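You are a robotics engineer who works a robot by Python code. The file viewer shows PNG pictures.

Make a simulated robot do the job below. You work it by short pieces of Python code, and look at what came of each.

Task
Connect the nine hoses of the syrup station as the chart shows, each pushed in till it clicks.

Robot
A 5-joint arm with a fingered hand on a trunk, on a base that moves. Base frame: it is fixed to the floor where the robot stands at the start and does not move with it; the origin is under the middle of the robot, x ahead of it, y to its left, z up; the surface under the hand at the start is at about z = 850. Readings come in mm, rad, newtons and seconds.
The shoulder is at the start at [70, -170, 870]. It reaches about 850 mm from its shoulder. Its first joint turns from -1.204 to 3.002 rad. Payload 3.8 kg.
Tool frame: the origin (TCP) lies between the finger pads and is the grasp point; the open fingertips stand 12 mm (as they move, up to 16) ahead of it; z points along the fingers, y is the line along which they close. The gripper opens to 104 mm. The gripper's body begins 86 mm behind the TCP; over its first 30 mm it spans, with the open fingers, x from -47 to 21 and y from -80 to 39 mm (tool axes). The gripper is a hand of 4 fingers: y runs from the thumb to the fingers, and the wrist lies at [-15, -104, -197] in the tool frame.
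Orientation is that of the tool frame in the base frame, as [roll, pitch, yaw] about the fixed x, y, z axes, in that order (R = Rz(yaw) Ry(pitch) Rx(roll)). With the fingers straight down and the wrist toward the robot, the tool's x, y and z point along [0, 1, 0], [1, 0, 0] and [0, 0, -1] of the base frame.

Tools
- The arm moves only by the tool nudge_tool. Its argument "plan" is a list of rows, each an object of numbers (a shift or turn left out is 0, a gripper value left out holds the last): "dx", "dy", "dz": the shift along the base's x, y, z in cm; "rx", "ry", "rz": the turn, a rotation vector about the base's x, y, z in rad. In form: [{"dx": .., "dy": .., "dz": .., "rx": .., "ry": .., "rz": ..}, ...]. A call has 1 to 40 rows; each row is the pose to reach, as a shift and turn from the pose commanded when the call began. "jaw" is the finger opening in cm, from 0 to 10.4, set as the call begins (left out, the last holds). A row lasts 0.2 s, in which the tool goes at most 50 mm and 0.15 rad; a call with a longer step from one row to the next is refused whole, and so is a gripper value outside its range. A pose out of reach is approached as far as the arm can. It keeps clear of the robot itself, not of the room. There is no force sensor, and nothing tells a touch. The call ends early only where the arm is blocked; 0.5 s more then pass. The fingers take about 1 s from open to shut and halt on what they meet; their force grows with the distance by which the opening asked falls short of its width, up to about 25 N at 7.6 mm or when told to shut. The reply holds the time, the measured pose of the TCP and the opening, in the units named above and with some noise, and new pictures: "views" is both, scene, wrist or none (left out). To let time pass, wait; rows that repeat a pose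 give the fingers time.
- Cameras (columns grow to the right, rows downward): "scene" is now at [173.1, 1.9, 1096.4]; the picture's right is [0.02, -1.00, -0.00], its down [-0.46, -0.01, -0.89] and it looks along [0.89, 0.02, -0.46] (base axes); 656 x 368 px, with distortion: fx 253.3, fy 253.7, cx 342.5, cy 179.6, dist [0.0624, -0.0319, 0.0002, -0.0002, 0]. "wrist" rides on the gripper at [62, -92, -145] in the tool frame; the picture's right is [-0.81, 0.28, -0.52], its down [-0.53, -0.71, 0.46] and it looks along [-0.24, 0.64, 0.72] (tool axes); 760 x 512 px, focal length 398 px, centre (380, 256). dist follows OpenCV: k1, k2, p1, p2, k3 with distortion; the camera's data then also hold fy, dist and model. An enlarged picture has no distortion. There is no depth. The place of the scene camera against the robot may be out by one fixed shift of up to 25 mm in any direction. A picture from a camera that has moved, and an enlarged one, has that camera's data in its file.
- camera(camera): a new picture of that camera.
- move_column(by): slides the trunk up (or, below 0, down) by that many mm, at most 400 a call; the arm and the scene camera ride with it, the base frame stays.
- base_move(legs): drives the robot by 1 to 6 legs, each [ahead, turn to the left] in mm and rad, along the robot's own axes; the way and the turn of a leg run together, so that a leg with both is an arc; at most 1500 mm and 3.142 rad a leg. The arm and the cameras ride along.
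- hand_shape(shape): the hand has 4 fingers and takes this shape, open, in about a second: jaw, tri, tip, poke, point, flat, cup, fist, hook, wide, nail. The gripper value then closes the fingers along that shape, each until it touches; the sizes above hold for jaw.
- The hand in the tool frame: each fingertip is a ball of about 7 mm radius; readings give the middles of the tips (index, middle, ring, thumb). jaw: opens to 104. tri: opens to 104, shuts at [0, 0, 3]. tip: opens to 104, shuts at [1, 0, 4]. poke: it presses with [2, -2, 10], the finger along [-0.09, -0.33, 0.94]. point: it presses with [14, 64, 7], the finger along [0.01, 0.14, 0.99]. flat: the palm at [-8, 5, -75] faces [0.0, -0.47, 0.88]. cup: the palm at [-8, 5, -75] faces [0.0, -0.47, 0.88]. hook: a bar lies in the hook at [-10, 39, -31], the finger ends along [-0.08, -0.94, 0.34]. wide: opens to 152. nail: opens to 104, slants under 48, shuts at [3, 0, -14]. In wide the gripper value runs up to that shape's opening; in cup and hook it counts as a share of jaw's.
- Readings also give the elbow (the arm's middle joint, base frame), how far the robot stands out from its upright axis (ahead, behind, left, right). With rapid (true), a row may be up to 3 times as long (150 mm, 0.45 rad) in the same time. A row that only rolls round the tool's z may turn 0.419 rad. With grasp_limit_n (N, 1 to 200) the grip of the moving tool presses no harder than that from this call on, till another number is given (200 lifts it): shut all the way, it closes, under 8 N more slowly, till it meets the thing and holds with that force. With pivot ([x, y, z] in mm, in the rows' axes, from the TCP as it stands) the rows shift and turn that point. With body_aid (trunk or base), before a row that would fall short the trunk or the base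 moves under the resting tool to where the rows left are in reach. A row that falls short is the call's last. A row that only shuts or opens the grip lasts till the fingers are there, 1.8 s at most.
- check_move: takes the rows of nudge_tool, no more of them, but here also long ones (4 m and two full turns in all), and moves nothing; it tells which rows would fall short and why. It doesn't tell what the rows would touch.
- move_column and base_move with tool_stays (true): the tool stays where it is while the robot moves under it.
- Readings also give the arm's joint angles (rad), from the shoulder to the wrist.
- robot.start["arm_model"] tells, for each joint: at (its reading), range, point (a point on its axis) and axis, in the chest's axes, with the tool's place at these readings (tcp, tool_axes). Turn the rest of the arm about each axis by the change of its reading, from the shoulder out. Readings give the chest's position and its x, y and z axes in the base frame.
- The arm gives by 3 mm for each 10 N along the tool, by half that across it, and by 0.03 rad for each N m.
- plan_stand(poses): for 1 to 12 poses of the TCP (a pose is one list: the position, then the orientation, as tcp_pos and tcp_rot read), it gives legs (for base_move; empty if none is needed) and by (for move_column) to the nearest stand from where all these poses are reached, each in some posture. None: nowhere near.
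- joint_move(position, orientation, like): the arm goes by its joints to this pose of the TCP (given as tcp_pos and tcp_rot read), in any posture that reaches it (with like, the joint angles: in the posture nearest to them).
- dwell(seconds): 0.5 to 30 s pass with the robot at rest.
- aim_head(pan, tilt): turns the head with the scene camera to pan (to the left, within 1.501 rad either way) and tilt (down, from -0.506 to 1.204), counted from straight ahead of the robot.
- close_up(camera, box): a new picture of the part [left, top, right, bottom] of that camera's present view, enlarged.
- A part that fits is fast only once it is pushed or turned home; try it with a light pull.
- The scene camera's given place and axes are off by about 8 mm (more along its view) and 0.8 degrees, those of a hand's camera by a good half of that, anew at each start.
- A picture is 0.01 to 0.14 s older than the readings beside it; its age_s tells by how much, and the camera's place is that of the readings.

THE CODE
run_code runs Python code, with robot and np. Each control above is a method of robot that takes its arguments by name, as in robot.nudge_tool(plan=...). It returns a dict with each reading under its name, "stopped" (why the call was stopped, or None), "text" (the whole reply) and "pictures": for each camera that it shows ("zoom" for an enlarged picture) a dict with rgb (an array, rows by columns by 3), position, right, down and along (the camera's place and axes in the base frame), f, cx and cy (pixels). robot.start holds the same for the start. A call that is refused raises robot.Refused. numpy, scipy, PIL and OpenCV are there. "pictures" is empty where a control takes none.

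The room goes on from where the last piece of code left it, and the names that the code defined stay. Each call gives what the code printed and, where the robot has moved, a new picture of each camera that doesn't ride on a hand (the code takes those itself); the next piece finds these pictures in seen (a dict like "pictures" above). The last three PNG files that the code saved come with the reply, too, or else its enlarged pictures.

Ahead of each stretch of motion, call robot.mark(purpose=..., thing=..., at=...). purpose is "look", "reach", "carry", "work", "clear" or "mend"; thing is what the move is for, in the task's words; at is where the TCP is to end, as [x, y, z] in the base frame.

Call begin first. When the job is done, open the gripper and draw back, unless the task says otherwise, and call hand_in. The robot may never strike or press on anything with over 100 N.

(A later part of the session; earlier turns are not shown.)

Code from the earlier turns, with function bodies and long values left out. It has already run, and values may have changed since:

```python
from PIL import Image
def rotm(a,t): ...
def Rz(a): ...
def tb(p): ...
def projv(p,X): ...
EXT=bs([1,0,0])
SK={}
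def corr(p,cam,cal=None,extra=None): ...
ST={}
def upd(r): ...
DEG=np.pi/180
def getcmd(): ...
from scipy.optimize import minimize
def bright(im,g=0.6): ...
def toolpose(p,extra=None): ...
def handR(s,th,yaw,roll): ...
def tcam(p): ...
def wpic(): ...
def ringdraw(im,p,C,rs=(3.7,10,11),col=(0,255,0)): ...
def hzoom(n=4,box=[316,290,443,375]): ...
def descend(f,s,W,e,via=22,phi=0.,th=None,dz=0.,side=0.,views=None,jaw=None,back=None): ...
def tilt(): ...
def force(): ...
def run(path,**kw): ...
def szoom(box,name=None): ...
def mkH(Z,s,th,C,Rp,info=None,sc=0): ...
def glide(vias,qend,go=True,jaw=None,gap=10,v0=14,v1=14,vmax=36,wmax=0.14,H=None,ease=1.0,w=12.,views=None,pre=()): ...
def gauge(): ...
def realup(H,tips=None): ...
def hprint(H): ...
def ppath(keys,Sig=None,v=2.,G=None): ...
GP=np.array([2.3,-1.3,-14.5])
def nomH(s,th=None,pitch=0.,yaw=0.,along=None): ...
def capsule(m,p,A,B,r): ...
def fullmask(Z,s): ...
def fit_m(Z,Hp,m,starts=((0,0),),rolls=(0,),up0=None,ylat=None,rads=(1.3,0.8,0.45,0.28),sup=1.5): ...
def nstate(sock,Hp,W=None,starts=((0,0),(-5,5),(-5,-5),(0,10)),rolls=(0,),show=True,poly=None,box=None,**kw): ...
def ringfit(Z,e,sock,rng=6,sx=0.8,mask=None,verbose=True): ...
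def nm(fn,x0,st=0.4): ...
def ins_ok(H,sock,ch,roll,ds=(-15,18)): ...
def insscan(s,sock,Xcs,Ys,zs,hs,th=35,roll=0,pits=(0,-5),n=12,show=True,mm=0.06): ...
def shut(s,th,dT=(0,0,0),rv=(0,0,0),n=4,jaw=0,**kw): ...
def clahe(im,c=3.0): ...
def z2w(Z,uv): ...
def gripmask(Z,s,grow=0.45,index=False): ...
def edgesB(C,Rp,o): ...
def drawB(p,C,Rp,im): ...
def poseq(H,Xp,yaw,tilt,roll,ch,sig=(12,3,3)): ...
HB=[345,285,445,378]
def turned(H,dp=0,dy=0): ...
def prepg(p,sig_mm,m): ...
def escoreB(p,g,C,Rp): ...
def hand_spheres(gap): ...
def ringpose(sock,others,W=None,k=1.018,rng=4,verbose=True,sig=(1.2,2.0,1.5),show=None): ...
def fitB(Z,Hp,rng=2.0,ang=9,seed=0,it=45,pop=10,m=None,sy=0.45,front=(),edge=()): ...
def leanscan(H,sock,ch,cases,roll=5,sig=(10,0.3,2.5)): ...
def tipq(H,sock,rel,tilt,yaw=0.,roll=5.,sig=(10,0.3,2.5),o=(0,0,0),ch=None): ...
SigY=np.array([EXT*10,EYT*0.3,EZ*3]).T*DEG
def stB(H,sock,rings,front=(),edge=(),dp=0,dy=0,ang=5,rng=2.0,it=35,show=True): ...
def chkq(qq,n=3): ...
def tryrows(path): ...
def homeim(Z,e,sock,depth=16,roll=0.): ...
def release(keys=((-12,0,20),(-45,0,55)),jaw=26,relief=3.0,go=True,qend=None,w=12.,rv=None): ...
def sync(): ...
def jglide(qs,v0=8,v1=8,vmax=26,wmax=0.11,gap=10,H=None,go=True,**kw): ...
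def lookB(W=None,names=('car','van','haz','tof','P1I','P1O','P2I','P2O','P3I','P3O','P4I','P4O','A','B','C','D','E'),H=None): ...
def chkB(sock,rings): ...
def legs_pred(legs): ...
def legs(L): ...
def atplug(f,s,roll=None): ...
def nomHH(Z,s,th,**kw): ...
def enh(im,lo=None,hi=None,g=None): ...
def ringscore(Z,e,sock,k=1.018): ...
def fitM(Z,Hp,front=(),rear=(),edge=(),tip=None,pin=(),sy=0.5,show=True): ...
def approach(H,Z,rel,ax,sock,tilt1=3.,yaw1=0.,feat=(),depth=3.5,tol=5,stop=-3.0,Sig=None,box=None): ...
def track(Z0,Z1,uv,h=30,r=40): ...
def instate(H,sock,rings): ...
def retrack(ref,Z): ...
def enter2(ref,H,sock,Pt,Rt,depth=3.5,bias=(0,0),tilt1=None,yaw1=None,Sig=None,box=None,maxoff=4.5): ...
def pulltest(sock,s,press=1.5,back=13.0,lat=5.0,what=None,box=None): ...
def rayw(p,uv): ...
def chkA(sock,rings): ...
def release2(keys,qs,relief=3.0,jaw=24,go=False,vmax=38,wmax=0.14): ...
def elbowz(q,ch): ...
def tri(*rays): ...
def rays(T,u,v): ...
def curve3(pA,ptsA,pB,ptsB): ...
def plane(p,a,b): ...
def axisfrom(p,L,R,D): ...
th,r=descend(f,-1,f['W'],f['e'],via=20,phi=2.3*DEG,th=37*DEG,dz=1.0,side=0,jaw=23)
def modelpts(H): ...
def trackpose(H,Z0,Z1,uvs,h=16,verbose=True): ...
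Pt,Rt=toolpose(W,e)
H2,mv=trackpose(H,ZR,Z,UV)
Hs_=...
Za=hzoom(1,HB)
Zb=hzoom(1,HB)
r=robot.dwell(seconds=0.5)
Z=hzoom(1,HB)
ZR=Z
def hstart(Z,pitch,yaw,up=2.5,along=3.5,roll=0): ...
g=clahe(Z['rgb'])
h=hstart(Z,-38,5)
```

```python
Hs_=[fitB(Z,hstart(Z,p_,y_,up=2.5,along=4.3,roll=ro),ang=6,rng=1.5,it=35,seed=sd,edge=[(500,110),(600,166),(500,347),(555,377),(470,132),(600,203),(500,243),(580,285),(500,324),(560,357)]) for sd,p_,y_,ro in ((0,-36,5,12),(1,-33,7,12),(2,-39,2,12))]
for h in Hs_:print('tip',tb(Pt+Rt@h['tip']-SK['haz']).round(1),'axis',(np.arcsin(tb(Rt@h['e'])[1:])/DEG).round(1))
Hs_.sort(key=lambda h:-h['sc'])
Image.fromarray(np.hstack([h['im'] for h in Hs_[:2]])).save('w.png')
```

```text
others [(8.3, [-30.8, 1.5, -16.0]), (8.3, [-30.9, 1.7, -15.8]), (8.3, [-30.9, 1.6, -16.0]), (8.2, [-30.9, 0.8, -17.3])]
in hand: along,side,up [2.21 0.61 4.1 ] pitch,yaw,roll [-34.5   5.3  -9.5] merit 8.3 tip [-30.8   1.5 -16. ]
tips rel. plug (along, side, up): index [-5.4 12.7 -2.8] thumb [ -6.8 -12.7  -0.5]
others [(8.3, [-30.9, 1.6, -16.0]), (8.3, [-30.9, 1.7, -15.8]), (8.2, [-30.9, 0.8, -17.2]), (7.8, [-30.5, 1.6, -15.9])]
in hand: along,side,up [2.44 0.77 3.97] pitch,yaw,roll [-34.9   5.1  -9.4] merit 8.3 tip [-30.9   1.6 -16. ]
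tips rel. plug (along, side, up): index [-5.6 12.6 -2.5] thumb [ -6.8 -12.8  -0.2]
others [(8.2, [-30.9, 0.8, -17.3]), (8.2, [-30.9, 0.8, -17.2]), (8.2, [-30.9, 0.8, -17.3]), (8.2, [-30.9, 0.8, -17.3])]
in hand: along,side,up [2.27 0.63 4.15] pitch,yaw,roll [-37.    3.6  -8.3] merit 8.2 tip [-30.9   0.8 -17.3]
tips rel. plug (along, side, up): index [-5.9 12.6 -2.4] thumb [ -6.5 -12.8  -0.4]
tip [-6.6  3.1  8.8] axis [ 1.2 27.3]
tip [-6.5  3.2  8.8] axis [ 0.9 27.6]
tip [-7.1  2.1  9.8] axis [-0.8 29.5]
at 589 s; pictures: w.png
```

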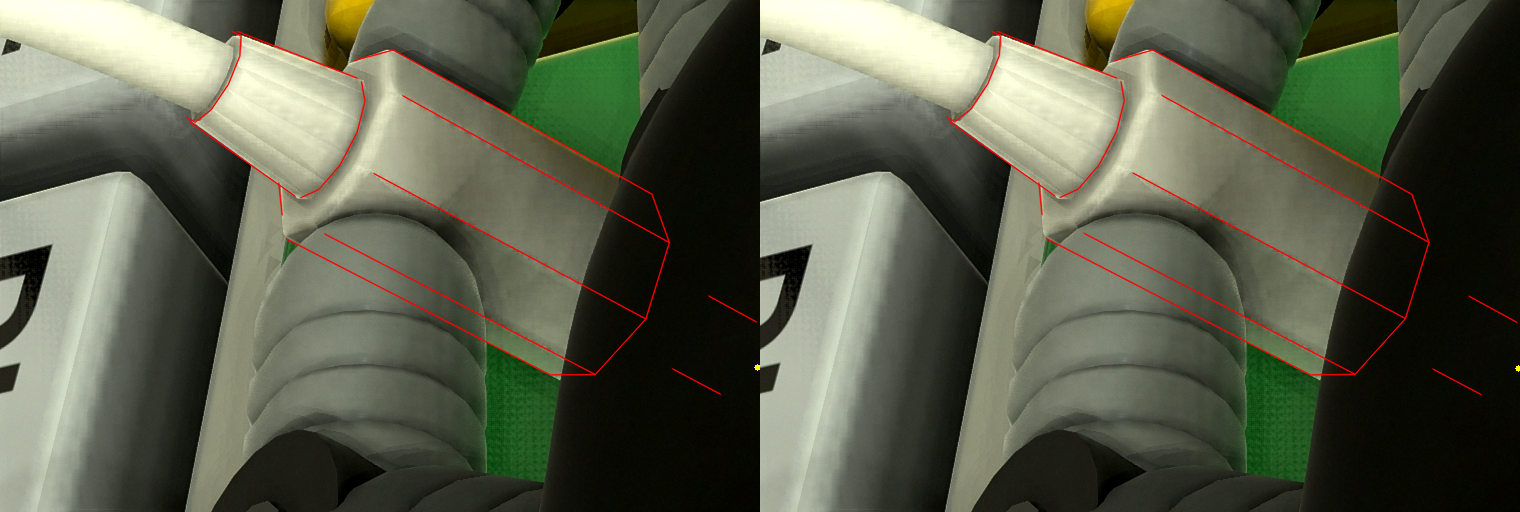

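```python
H=min(Hs_,key=lambda h:h['x'][3]);hprint(H)
W,e,scs=ringpose(None,['P3I','P3O','P2I']);Pt,Rt=toolpose(W,e)
Z=hzoom(1,HB);UV=[(390,50),(235,37),(195,122),(303,198),(285,235)];H,mv=trackpose(H,ZR,Z,UV)
rel=tb(Pt+Rt@H['tip']-SK['haz']);print('tip',rel.round(1),'axis',(np.arcsin(tb(Rt@H['e'])[1:])/DEG).round(1),'tool-cmd',tb(Pt-getcmd()[0]).round(1))
if not mv or np.linalg.norm(rel-[-7,2.2,9.7])<3:
    robot.mark(purpose='work',thing='push the white hose plug into HAZELNUT',at=[float(v) for v in ST['P']+20*EXT])
    run(ppath([(np.array([-3.5,0,-1.2])-rel,(0,0,0),5),(np.array([2.0,0,-0.7])-rel,(0,0,0),2.2)],G=H['tip'],Sig=SigY));gauge();print(tilt())
    Z1=hzoom(1,HB);H1,mv=trackpose(H,Z,Z1,UV)
    W,e,scs=ringpose(None,['P3I','P3O','P2I']);Pt,Rt=toolpose(W,e)
    print('tip',tb(Pt+Rt@H1['tip']-SK['haz']).round(1),'axis',(np.arcsin(tb(Rt@H1['e'])[1:])/DEG).round(1),'GP',tb(Pt+Rt@GP-SK['haz']).round(1),'tool-cmd',tb(Pt-getcmd()[0]).round(1))
    Image.fromarray(np.hstack([ringdraw(H1['im'].copy(),corr(Z1,'wrist',extra=e),SK['haz'],rs=(3.7,11.2)),enh(Z1['rgb'])])).save('w.png')
```

```text
in hand: along,side,up [2.27 0.63 4.15] pitch,yaw,roll [-37.    3.6  -8.3] merit 8.2 tip [-30.9   0.8 -17.3]
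ring offset [0.65 0.92 0.12] {'P3I': 0.25, 'P3O': 0.24, 'P2I': 0.17}
tracked [[-3, 12], [-7, 14], [-5, 14], [-2, 12], [-2, 10]]
cost 2.7 tip moved [-0.3 -0.5 -0.4]
in hand: along,side,up [2.62 0.07 4.14] pitch,yaw,roll [-38.3   3.9  -6.9] merit 10.0 tip [-31.2   0.3 -17.7]
tip [-7.   1.7 10.2] axis [-0.8 30.8] tool-cmd [-0.6 -1.1 -0.7]
rows 6 u [ 0.47 -0.01 -0.06] q [-0.43  1.18  0.95  0.23  0.82] (3.5, 'ringPIP', 'rack')
t 593.7 tcp [712.6 402.9 986. ] err [-0.2 -0.2 -0.5] [-2.  3. -3.] gap 9.9 trunk+0 stopped: None
   push 0 N, side lean 0.0
tips [[3.7, 9.9, -14.8], [2.1, -13.1, -14.7]] gap 9.9
[-0.004  0.046]
tracked [[2, 1], [2, 2], [2, 2], [2, 1], [4, 1]]
cost 0.4 tip moved [-0.3  0.1 -0.4]
in hand: along,side,up [2.83 0.19 4.34] pitch,yaw,roll [-39.    3.8  -6.6] merit 10.0 tip [-31.4   0.4 -18.1]
ring offset [ 1.14 -0.18 -1.03] {'P3I': 0.25, 'P3O': 0.24, 'P2I': 0.26}
tip [ 1.9  0.7 -0.3] axis [-3.4 30.9] GP [-26.4   3.1 -19. ] tool-cmd [-1.  -0.6 -0.7]
at 594 s; pictures: scene, w.png
```

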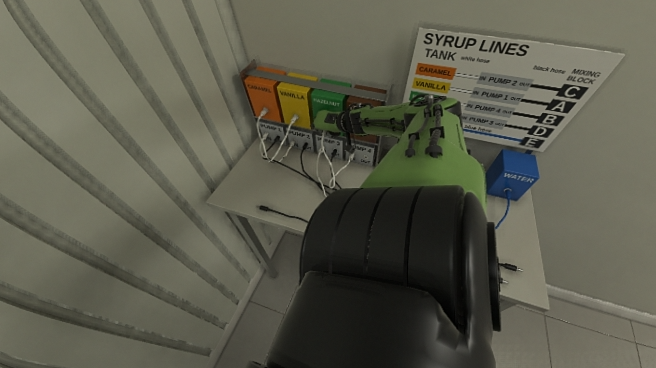

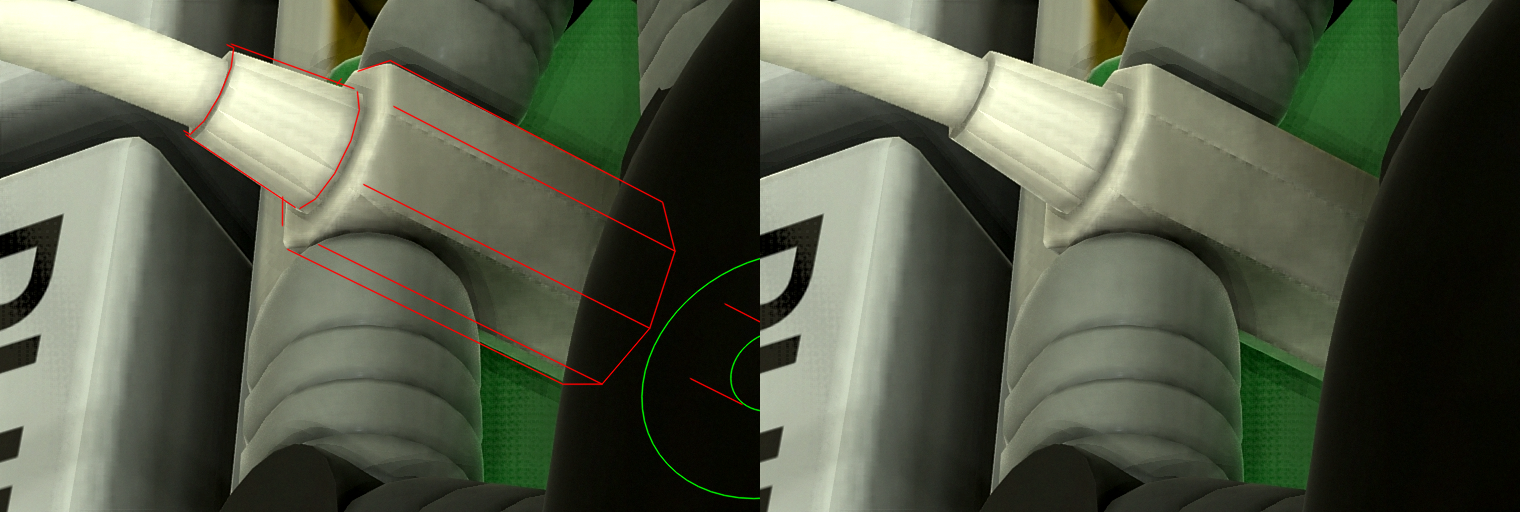

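```python
G0=tb(Pt+Rt@GP-SK['haz']);L,u=33.9,1.45
def gp(b,d,y,z=0.3):return np.array([d-L*np.cos(b*DEG)+u*np.sin(b*DEG),y,z-L*np.sin(b*DEG)-u*np.cos(b*DEG)])
keys=[(gp(29,2.8,2.9)-G0,(0,-0.5,0),2),(gp(23,3.2,2.4)-G0,(0,-2,0),3),(gp(16,3.6,1.8)-G0,(0,-4,0),3.5),(gp(9,4.2,1.2)-G0,(0,-6,0),3.5),(gp(3,5,0.8)-G0,(0,-8,0),3)]
run(ppath(keys,Sig=SigY));gauge();print(tilt())
Z=hzoom(1,HB);W,e,scs=ringpose(None,['P3I','P3O','P2I']);Pt,Rt=toolpose(W,e)
print('GP',tb(Pt+Rt@GP-SK['haz']).round(1),'tool-cmd',tb(Pt-getcmd()[0]).round(1),'theta %.0f'%(np.arcsin(Rt[:,2]@EXT)/DEG))
Image.fromarray(np.hstack([homeim(Z,e,'haz',depth=5),enh(Z['rgb'])])).save('w.png')
```

```text
rows 9 u [-1.12  0.02  0.  ] q [-0.63  1.34  1.16 -0.04  0.86] (3.7, 'ringPIP', 'rack')
t 596.3 tcp [ 712.6  399.1 1003.2] err [0.7 0.4 0. ] [-2. -0. -4.] gap 9.8 trunk+0 stopped: None
   push -0 N, side lean -0.1
tips [[3.7, 9.9, -14.8], [2.1, -13.1, -14.7]] gap 9.8
[ 0.012 -0.053]
ring offset [1.   2.21 1.32] {'P3I': 0.26, 'P3O': 0.24, 'P2I': 0.25}
GP [-28.   -0.9  -2.6] tool-cmd [-0.3 -2.2 -0.4] theta 35
at 601 s; pictures: scene, w.png
```

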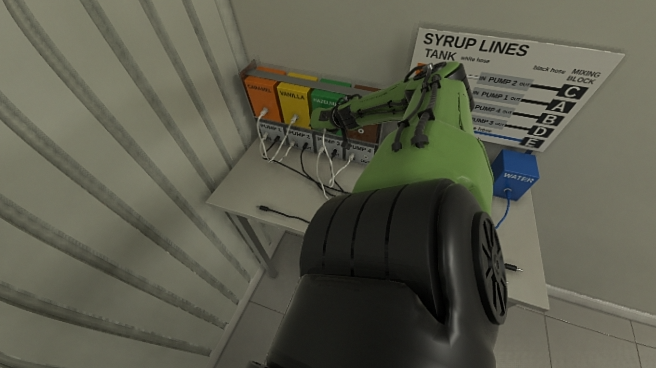

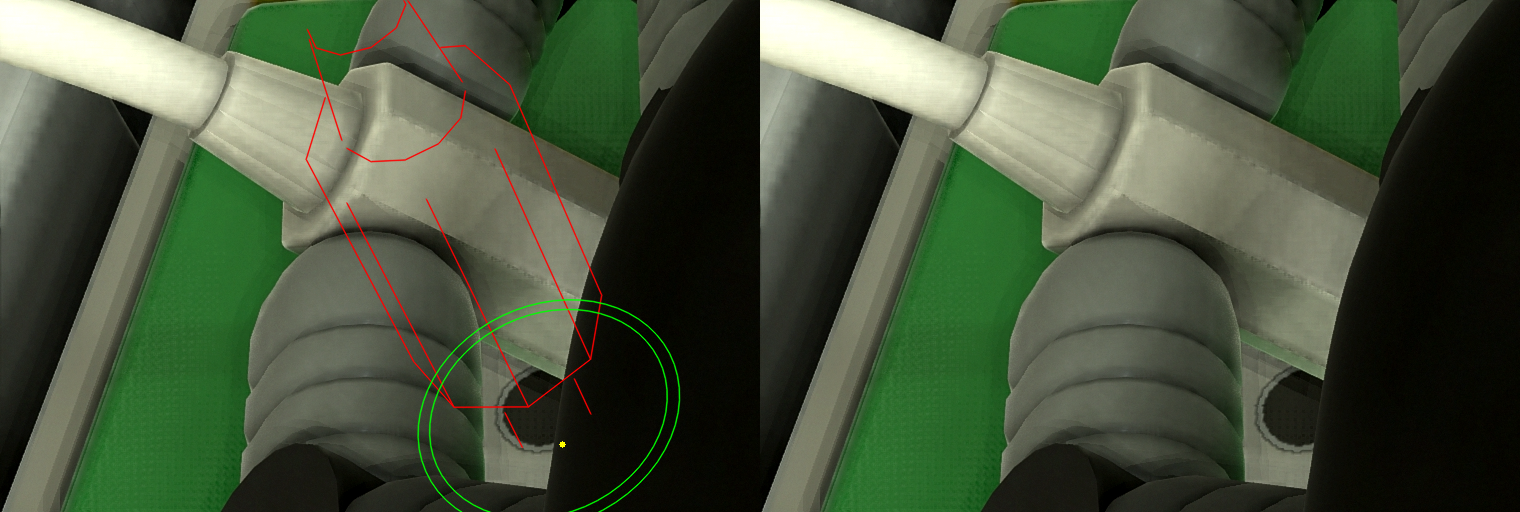

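```python
Z=hzoom(4,HB);ZR=Z;p=tcam(Z)
def fitfix(Z,H0,yaw,edge=(),it=2):
    p=tcam(Z);m=gripmask(Z,-1);R0=handR(-1,H0['th'],0,0);x0=H0['x'].copy()
    def f(y):
        R=R0@Rz(yaw*DEG)@rotm(np.array([0,1.,0]),y[3]/15)@rotm(np.array([1.,0,0]),y[4]/8);return H0['C']+y[:3],R
    ro0=np.arctan2(*(R0.T@H0['R'])[2,1:]);y=np.array([0,0,0,x0[3]-(x0[4]/15-yaw*DEG)*1.45*15,ro0*8])
    for sg in (0.35,0.2,0.1):
        g=prepg(p,sg,m);r=minimize(lambda y:-escoreB(p,g,*f(y)),y,method='Nelder-Mead',options=dict(initial_simplex=np.vstack([y,y+np.eye(5)*sg*1.5]),xatol=0.01,fatol=1e-4,maxfev=600));y=r.x
    h=mkH(Z,-1,H0['th'],*f(y),None,-r.fun*10);h['im']=drawB(p,h['C'],h['R'],enh(Z['rgb']));hprint(h);realup(h);print('    tip rel',tb(Pt+Rt@h['tip']-SK['haz']).round(1),(np.arcsin(tb(Rt@h['e'])[1:])/DEG).round(1));return h
hs=[fitfix(Z,H1,yw) for yw in (6,3,0,-3,-6)]
Image.fromarray(np.vstack([np.hstack([hs[1]['im'],hs[2]['im']]),np.hstack([hs[3]['im'],enh(Z['rgb'],g=0.7)])])).save('w.png')
```

```text
in hand: along,side,up [5.02 1.8  4.21] pitch,yaw,roll [-44.1   6.   -6.8] merit 8.6 tip [-32.8   2.7 -19.4]
tips rel. plug (along, side, up): index [-7.1 10.   0.3] thumb [ -7.3 -13.    1.6]
    tip rel [-2.4  3.2 21.8] [ 4.4 44.1]
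in hand: along,side,up [4.9  1.71 4.22] pitch,yaw,roll [-47.6   3.   -1.4] merit 6.9 tip [-32.5   1.4 -21.1]
tips rel. plug (along, side, up): index [-7.4  9.8  1. ] thumb [ -6.7 -13.2   1.4]
    tip rel [-3.6  1.8 23. ] [ 1.8 47.4]
in hand: along,side,up [4.34 1.2  5.03] pitch,yaw,roll [-51.4   0.   -1.6] merit 7.0 tip [-32.1  -0.1 -23.9]
tips rel. plug (along, side, up): index [-7.9 10.   0.9] thumb [ -6.4 -13.    0.4]
    tip rel [-5.4  0.  24.9] [-0.6 50.9]
in hand: along,side,up [4.84 1.48 4.86] pitch,yaw,roll [-53.9  -3.    0.7] merit 6.2 tip [-32.   -0.7 -24.7]
tips rel. plug (along, side, up): index [-8.3  9.4  2.2] thumb [ -6.1 -13.5   0.6]
    tip rel [-5.9 -0.7 25.5] [-2.6 53.1]
in hand: along,side,up [4.07 1.37 4.3 ] pitch,yaw,roll [-56.6  -6.    3.5] merit 6.7 tip [-30.5  -1.6 -26. ]
tips rel. plug (along, side, up): index [-7.6  9.2  2.6] thumb [ -4.8 -13.5  -0. ]
    tip rel [-7.8 -1.7 25.7] [-4.4 55.7]
at 608 s; pictures: w.png
```

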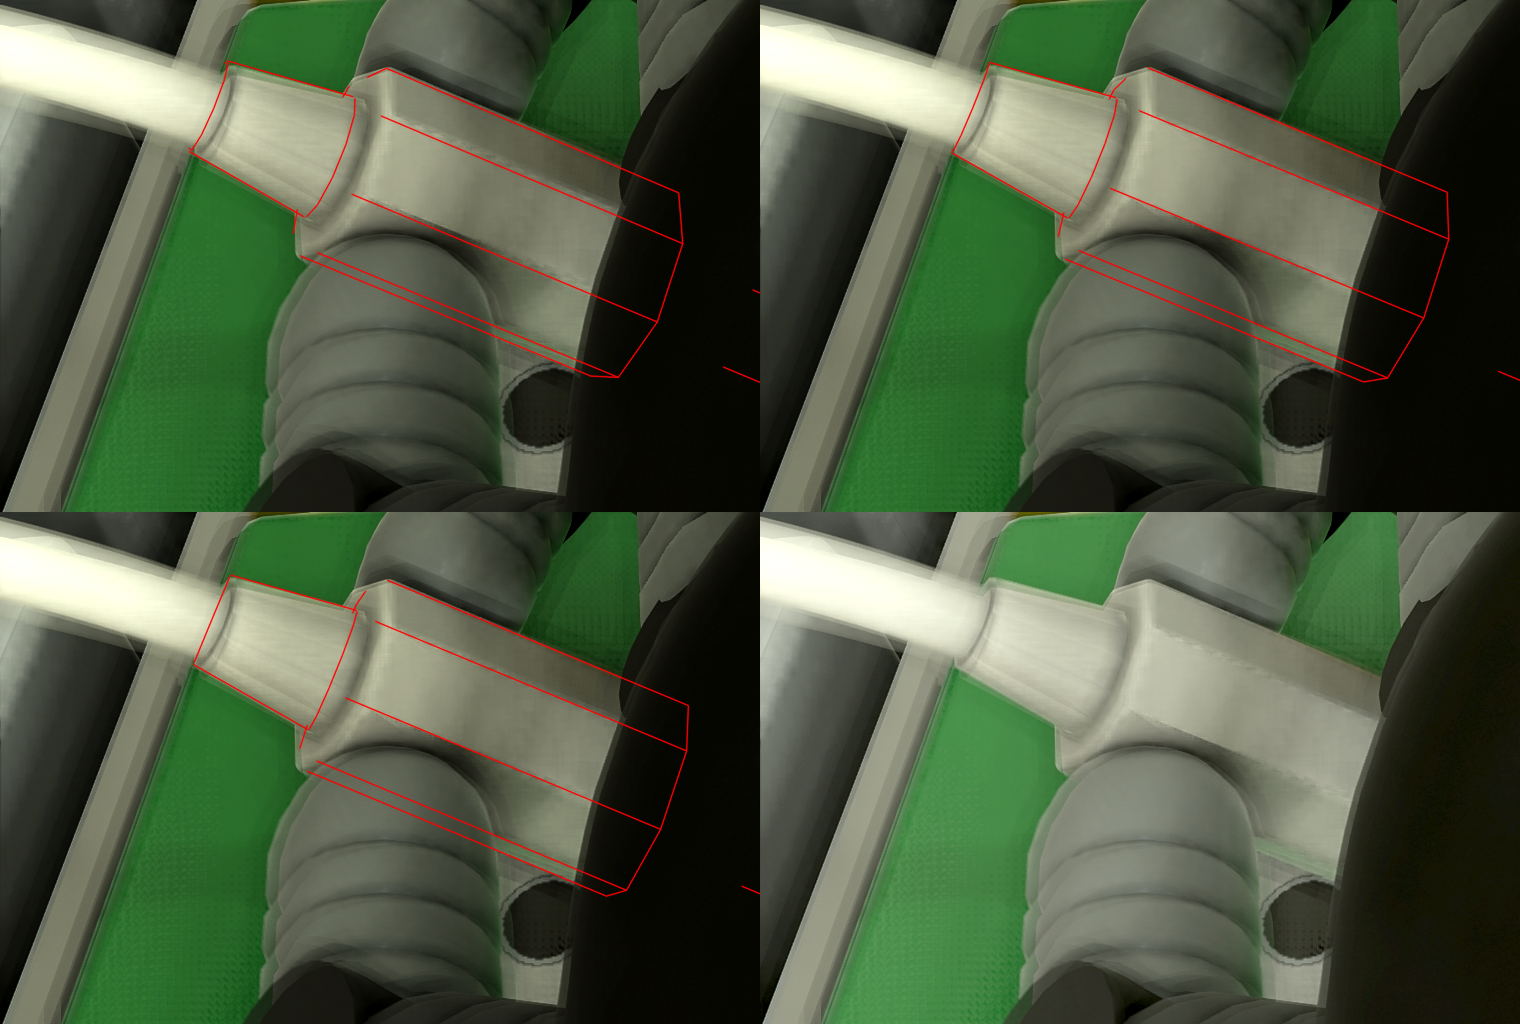

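```python
Z=hzoom(1,HB);Hc=fitB(Z,hs[0],ang=5,rng=1.3,it=22,seed=0);Hq=fitfix(Z,Hc,4.5)
ZR=Z;UV=[tuple(projv(tcam(Z),Hq['C']+Hq['R']@m)) for m in modelpts(Hq)];
p=tcam(Z);uv=np.array(UV);sel=[uv[8+np.argmin(uv[8:16,1])],uv[8+np.argmax(uv[8:16,1])],uv[16+np.argmin(uv[16:32,1])],uv[16+np.argmax(uv[16:32,1])],uv[32+np.argmax(uv[32:,1])]];UV=[tuple(a) for a in sel];print(np.round(UV))
W,e,scs=ringpose(None,['P3I','P3O','P2I']);Pt,Rt=toolpose(W,e)
Z=hzoom(1,HB);H,mv=trackpose(Hq,ZR,Z,UV)
rel=tb(Pt+Rt@H['tip']-SK['haz']);ax=np.arcsin(tb(Rt@H['e'])[1:])/DEG;print('tip',rel.round(1),'axis',ax.round(1),'tool-cmd',tb(Pt-getcmd()[0]).round(1))
Image.fromarray(np.hstack([Hq['im'],H['im']])).save('z.png')
pp=ppath([(np.array([-7,0,4])-rel,(0,5,0),7),(np.array([-3.0,0,-2.0])-rel,(0,6,0),4),(np.array([2.5,0,-0.8])-rel,(0,6,0),2.2)],G=H['tip'],Sig=SigY)
print([tb(p_['P']+p_['R']@GP-SK['haz']).round(0).tolist() for p_ in pp],np.arcsin(tb(pp[-1]['R']@H['e'])[1:])/DEG)
```

```text
others [(9.5, [-31.8, 2.1, -18.2]), (9.2, [-31.8, 1.2, -19.7]), (9.2, [-31.8, 1.2, -19.7]), (9.2, [-31.9, 1.4, -19.3])]
in hand: along,side,up [3.09 0.53 4.71] pitch,yaw,roll [-38.8   7.2  -7.7] merit 9.5 tip [-31.8   2.1 -18.2]
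tips rel. plug (along, side, up): index [-5.7 11.1 -2.2] thumb [ -6.3 -11.9  -0.6]
in hand: along,side,up [3.38 0.69 4.8 ] pitch,yaw,roll [-42.6   4.5  -5.2] merit 9.2 tip [-32.    1.1 -20. ]
tips rel. plug (along, side, up): index [-6.5 10.8 -1.4] thumb [ -6.2 -12.2  -0.4]
    tip rel [-3.3  1.5 21.7] [ 3.6 42.4]
[[385.  63.]
 [292. 248.]
 [193.  34.]
 [154. 128.]
 [298. 216.]]
ring offset [1.02 2.26 1.25] {'P3I': 0.26, 'P3O': 0.24, 'P2I': 0.25}
tracked [[1, -3], [4, -2], [1, -2], [1, -2], [4, 0]]
cost 2.2 tip moved [ 0.1 -0.1 -1.3]
in hand: along,side,up [3.06 0.75 5.25] pitch,yaw,roll [-44.    4.   -5.3] merit 10.0 tip [-31.9   0.9 -21.2]
tip [-4.1  1.2 22.8] axis [ 3.  43.8] tool-cmd [-0.3 -2.3 -0.4]
rows 8 u [ 1.08 -0.03 -0.14] q [-0.41  1.16  0.95  0.22  0.76] (3.4, 'ringPIP', 'rack')
[[-29.0, 2.0, -8.0], [-31.0, 2.0, -13.0], [-33.0, 3.0, -19.0], [-31.0, 3.0, -22.0], [-29.0, 4.0, -24.0], [-27.0, 4.0, -24.0], [-26.0, 4.0, -24.0], [-24.0, 5.0, -23.0]] [-3.832 37.891]
at 622 s; pictures: z.png
```

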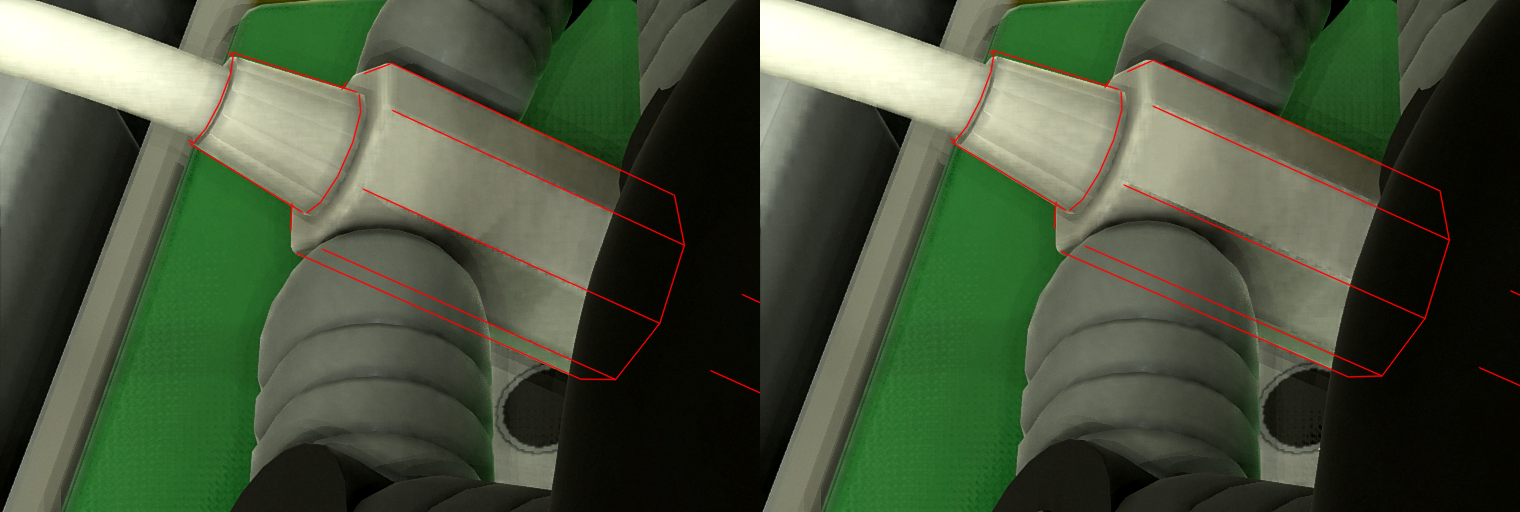

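```python
UV=[(386,64),(293,250),(233,58),(195,143),(305,212)]
Z=hzoom(1,HB);H,mv=trackpose(Hq,ZR,Z,UV)
rel=tb(Pt+Rt@H['tip']-SK['haz']);print('tip',rel.round(1))
robot.mark(purpose='work',thing='push the white hose plug into HAZELNUT',at=[float(v) for v in ST['P']+12*EXT])
run(ppath([(np.array([-7,0,4])-rel,(0,5,0),7),(np.array([-3.0,0,-2.0])-rel,(0,6,0),4),(np.array([2.8,0,-0.8])-rel,(0,6,0),2.2)],G=H['tip'],Sig=SigY));gauge();print(tilt())
Z1=hzoom(1,HB);H1,mv=trackpose(Hq,ZR,Z1,UV)
W,e,scs=ringpose(None,['P3I','P3O']);Pt,Rt=toolpose(W,e)
print('tip',tb(Pt+Rt@H1['tip']-SK['haz']).round(1),'axis',(np.arcsin(tb(Rt@H1['e'])[1:])/DEG).round(1),'GP',tb(Pt+Rt@GP-SK['haz']).round(1),'tool-cmd',tb(Pt-getcmd()[0]).round(1))
Image.fromarray(np.hstack([ringdraw(H1['im'].copy(),corr(Z1,'wrist',extra=e),SK['haz'],rs=(3.7,11.2)),enh(Z1['rgb'])])).save('w.png')
```

```text
tracked [[-3, 8], [2, 9], [-4, 13], [-1, 13], [2, 10]]
cost 1.4 tip moved [-0.2  0.5 -0.3]
in hand: along,side,up [3.68 0.52 4.85] pitch,yaw,roll [-43.3   6.3  -6.5] merit 10.0 tip [-32.2   1.5 -20.2]
tip [-3.4  1.9 22.2]
rows 8 u [ 1.03 -0.03 -0.13] q [-0.42  1.17  0.96  0.22  0.77] (3.8, 'ringPIP', 'rack')
t 630.4 tcp [713.3 401.8 982.7] err [-1.2 -1.2  0.3] [-2.  6.  3.] gap 9.5 trunk+0 stopped: None
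   push 0 N, side lean -0.2
tips [[5.3, 11.0, -15.4], [3.2, -13.5, -15.0]] gap 9.5
[-0.072 -0.167]
tracked [[-11, -3], [-29, 33], [-13, 6], [-9, 7], [-22, -7]]
cost 57.2 tip moved [2.4 3.4 6.4]
in hand: along,side,up [2.54 0.82 2.23] pitch,yaw,roll [-32.5  11.7  -8.5] merit 10.0 tip [-29.6   4.5 -13.6]
ring offset [0.01 1.83 1.19] {'P3I': 0.25, 'P3O': 0.24}
tip [ 3.2  5.3 -6.5] axis [ 6.  28.8] GP [-24.8   1.8 -22.6] tool-cmd [-0.7 -1.7  0. ]
at 631 s; pictures: scene, w.png
```

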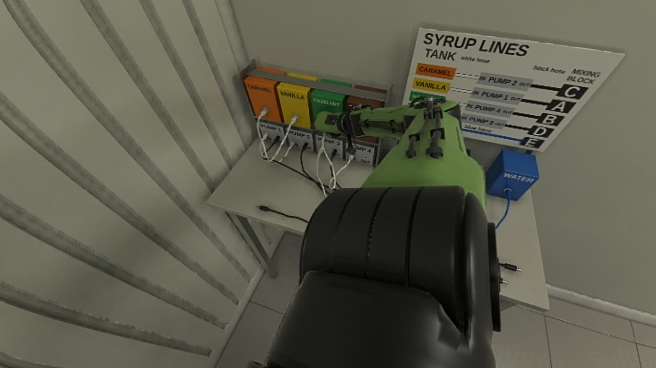

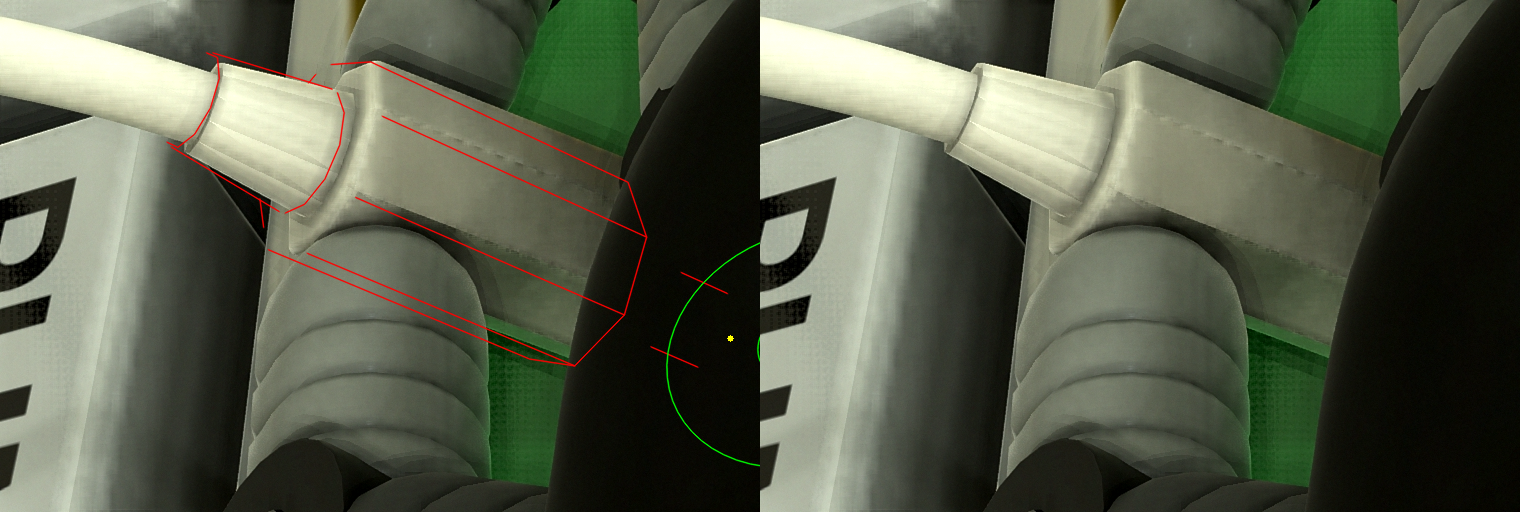

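```python
Z=hzoom(1,HB);ZR=Z;Hc=fitB(Z,turned(Hq,-2,1),ang=6,rng=1.5,it=28,seed=0)
print('tip',tb(Pt+Rt@Hc['tip']-SK['haz']).round(1),'axis',(np.arcsin(tb(Rt@Hc['e'])[1:])/DEG).round(1))
hs=[fitfix(Z,Hc,yw) for yw in (9,6,3)]
Image.fromarray(np.hstack([Hc['im'],enh(Z['rgb'],g=0.7)])).save('w.png')
Zs=szoom([290,95,380,146]);Image.fromarray(enh(Zs['rgb'],g=0.7)).save('c.png')
```

```text
others [(9.0, [-31.0, 2.4, -19.9]), (9.0, [-31.0, 2.4, -19.9]), (8.8, [-31.1, 3.1, -18.7]), (8.8, [-31.2, 3.2, -18.7])]
in hand: along,side,up [2.48 0.72 4.47] pitch,yaw,roll [-41.7   8.   -8.2] merit 9.0 tip [-31.    2.4 -19.9]
tips rel. plug (along, side, up): index [-6.5 12.2 -1.6] thumb [ -7.  -12.3   0.1]
tip [ 1.5  1.7 -1. ] axis [ 0.1 36.6]
in hand: along,side,up [3.78 1.83 3.29] pitch,yaw,roll [-40.2   9.   -9.2] merit 8.8 tip [-31.4   4.  -17.4]
tips rel. plug (along, side, up): index [-6.6 11.4 -0. ] thumb [ -7.5 -13.1   1.9]
    tip rel [ 2.9  3.8 -2.5] [ 1.3 35.4]
in hand: along,side,up [2.56 0.8  4.43] pitch,yaw,roll [-44.6   6.   -6.7] merit 8.6 tip [-30.9   1.7 -21.2]
tips rel. plug (along, side, up): index [-6.9 12.  -0.9] thumb [ -6.7 -12.6   0.2]
    tip rel [ 0.8  0.6 -0.2] [-2.2 38.9]
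in hand: along,side,up [3.5  1.29 4.19] pitch,yaw,roll [-47.9   3.   -4.6] merit 8.1 tip [-31.3   1.  -22.1]
tips rel. plug (along, side, up): index [-7.8 11.3  0.9] thumb [ -6.7 -13.2   1. ]
    tip rel [ 0.8 -0.2  0.6] [-5.1 41.3]
at 631 s; pictures: w.png, c.png
```

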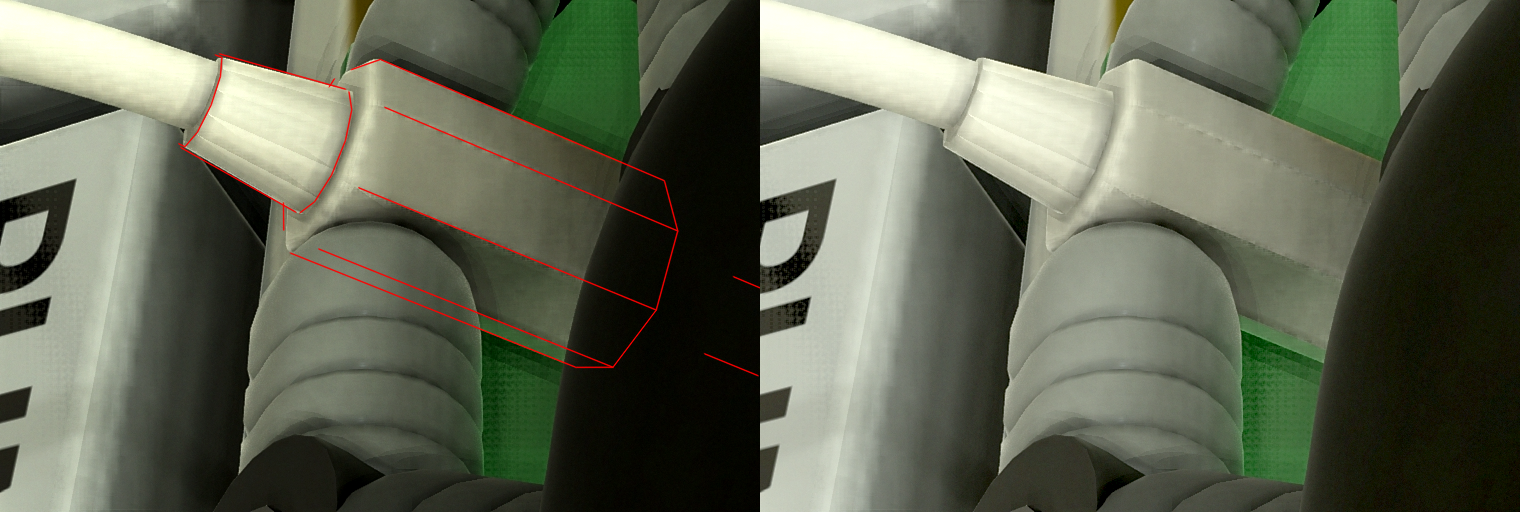

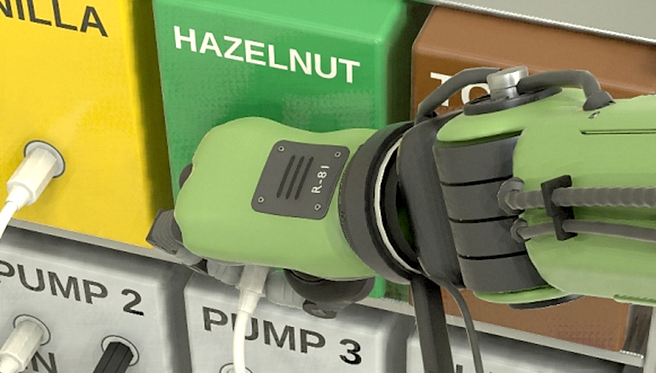

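```python
import inspect
Z,W,e=instate(Hc,'haz',['P3I','P3O','P2I'])
Image.fromarray(enh(W['rgb'])).save('z.png')
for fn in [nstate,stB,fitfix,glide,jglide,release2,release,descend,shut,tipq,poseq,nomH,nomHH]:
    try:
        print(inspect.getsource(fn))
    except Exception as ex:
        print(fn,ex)
print(ST['q'],force(),tilt())
```

```text
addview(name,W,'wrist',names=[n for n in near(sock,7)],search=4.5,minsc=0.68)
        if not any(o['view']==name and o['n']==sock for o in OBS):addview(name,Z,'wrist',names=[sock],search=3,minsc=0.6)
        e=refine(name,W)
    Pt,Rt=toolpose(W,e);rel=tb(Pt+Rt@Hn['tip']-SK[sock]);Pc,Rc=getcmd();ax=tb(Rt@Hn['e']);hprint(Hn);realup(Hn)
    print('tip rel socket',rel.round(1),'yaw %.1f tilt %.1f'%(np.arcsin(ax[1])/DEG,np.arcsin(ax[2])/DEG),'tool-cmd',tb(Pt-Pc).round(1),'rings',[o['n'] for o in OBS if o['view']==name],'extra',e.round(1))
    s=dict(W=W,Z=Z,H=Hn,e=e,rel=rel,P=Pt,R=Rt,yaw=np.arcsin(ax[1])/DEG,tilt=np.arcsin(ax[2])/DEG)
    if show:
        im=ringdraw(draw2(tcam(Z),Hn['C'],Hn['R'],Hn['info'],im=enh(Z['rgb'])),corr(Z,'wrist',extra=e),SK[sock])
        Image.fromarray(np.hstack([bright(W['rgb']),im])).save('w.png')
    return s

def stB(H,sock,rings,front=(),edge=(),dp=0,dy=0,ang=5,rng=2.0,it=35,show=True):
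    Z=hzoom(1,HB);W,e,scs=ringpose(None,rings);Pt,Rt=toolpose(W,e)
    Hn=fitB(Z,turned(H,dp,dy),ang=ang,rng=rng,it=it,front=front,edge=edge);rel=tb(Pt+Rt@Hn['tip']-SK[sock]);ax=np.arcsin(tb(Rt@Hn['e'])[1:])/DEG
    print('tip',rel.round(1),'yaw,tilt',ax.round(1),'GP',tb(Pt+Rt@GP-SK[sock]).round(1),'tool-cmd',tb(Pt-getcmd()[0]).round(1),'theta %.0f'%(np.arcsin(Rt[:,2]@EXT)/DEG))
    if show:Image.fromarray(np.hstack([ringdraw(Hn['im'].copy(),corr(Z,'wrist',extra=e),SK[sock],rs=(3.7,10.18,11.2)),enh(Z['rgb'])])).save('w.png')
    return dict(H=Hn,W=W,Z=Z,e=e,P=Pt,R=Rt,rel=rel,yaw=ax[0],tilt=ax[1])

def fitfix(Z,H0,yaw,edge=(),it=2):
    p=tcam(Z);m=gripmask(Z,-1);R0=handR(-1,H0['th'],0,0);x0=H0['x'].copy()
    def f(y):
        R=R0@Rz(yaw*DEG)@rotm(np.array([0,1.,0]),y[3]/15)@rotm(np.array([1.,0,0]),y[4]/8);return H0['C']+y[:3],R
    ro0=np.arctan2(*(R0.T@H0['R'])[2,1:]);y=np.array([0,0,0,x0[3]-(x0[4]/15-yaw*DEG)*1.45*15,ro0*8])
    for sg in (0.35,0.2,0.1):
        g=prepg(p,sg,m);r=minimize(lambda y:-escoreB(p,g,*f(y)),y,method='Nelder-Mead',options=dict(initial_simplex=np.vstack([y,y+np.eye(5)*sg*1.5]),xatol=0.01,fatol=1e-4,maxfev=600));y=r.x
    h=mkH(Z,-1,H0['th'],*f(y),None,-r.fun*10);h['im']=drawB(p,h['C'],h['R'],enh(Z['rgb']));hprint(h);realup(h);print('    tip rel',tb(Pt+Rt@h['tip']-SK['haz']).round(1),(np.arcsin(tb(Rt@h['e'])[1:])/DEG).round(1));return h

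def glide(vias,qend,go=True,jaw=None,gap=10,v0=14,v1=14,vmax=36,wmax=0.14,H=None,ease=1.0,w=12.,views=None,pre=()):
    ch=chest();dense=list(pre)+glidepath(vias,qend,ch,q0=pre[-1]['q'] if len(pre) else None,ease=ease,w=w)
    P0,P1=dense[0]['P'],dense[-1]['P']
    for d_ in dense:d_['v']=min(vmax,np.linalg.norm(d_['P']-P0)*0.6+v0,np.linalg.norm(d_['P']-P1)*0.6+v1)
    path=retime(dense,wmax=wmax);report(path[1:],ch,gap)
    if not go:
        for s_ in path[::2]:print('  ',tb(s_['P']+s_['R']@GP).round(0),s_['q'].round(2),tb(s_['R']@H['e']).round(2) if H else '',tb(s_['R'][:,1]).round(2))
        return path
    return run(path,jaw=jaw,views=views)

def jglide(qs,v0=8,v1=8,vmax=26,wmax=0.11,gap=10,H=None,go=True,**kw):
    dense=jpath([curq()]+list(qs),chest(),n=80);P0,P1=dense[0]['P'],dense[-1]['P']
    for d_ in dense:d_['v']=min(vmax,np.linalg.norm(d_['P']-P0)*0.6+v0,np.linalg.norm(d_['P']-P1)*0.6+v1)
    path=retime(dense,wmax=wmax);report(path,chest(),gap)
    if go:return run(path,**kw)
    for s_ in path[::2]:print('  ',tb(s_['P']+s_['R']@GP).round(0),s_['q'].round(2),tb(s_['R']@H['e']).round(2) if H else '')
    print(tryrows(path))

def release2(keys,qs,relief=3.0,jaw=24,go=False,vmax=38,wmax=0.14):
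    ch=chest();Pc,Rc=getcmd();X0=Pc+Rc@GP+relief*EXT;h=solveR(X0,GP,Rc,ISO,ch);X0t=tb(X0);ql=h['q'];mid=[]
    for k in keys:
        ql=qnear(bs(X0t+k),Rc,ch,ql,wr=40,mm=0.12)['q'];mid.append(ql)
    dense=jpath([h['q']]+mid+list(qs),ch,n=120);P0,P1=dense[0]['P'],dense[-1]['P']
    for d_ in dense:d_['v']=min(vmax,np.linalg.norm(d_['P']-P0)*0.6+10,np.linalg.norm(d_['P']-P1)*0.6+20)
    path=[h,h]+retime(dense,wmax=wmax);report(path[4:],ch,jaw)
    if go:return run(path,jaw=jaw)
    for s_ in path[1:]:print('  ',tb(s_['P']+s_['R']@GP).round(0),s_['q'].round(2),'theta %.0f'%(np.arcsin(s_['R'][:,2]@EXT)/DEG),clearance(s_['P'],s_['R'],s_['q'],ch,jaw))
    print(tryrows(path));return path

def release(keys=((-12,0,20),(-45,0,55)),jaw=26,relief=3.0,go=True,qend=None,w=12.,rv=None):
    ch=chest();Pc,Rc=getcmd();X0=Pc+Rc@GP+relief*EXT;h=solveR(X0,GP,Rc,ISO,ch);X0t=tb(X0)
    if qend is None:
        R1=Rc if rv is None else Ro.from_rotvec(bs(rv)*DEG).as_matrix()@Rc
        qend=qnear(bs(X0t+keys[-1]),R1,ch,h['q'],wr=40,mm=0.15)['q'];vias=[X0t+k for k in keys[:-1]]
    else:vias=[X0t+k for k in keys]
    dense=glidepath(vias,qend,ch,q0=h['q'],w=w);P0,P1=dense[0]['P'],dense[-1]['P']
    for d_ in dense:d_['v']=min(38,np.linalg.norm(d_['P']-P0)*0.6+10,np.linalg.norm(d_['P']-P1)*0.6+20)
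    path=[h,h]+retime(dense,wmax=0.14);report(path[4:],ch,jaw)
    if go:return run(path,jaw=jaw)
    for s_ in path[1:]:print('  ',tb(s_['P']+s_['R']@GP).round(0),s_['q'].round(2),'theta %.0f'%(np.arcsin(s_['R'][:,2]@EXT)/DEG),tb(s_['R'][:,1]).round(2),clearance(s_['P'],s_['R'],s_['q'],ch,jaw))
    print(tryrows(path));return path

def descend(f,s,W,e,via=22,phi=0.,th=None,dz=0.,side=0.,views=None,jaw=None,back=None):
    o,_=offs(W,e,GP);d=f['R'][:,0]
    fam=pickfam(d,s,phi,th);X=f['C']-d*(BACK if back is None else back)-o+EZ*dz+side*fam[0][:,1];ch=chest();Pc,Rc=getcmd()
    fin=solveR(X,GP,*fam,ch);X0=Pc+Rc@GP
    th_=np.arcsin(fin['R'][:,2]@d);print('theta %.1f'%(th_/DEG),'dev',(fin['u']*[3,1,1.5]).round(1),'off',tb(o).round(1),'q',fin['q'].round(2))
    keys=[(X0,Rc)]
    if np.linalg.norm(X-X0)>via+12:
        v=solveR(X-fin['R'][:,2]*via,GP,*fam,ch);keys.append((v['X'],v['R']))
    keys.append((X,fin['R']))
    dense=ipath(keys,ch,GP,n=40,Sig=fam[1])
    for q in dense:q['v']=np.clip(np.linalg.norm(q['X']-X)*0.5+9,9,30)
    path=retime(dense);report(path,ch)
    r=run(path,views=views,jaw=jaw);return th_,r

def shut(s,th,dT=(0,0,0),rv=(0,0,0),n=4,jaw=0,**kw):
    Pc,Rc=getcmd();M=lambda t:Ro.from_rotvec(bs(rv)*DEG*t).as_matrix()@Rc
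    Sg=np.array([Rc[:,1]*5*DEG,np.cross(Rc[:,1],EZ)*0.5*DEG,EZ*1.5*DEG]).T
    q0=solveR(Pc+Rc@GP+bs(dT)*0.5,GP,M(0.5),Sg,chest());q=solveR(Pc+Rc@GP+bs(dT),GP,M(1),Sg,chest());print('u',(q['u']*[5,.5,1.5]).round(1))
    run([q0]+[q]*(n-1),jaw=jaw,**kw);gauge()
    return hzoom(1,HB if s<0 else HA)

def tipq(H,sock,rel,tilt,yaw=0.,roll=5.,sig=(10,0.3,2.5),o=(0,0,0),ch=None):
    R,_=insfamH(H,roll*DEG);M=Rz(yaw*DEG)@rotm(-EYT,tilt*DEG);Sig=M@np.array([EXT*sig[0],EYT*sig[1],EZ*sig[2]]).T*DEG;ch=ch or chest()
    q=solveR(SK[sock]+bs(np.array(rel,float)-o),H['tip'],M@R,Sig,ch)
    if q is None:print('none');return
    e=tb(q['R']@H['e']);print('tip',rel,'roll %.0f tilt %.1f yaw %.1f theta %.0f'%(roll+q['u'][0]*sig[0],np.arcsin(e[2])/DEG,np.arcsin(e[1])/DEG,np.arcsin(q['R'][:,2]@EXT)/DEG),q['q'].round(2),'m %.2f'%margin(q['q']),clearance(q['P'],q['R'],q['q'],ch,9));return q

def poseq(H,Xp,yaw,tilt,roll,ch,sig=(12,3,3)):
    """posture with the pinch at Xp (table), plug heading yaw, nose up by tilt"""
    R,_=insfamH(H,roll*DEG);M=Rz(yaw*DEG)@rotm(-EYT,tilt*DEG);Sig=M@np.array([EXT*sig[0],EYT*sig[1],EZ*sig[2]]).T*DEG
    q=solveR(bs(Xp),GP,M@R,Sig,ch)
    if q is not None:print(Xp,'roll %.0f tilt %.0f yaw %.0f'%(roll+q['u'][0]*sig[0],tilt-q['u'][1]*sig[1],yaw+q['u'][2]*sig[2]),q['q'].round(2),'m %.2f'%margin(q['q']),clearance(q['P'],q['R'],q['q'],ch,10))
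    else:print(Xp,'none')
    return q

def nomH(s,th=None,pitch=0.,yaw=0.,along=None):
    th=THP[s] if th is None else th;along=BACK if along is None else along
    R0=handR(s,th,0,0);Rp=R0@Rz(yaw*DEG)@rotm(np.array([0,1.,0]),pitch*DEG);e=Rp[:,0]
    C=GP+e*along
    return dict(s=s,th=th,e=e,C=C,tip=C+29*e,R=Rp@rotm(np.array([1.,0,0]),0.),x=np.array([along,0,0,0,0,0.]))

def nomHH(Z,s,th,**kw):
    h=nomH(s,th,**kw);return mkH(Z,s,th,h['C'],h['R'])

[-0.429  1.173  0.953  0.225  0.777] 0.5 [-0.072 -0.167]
at 631 s; pictures: w.png, z.png
```

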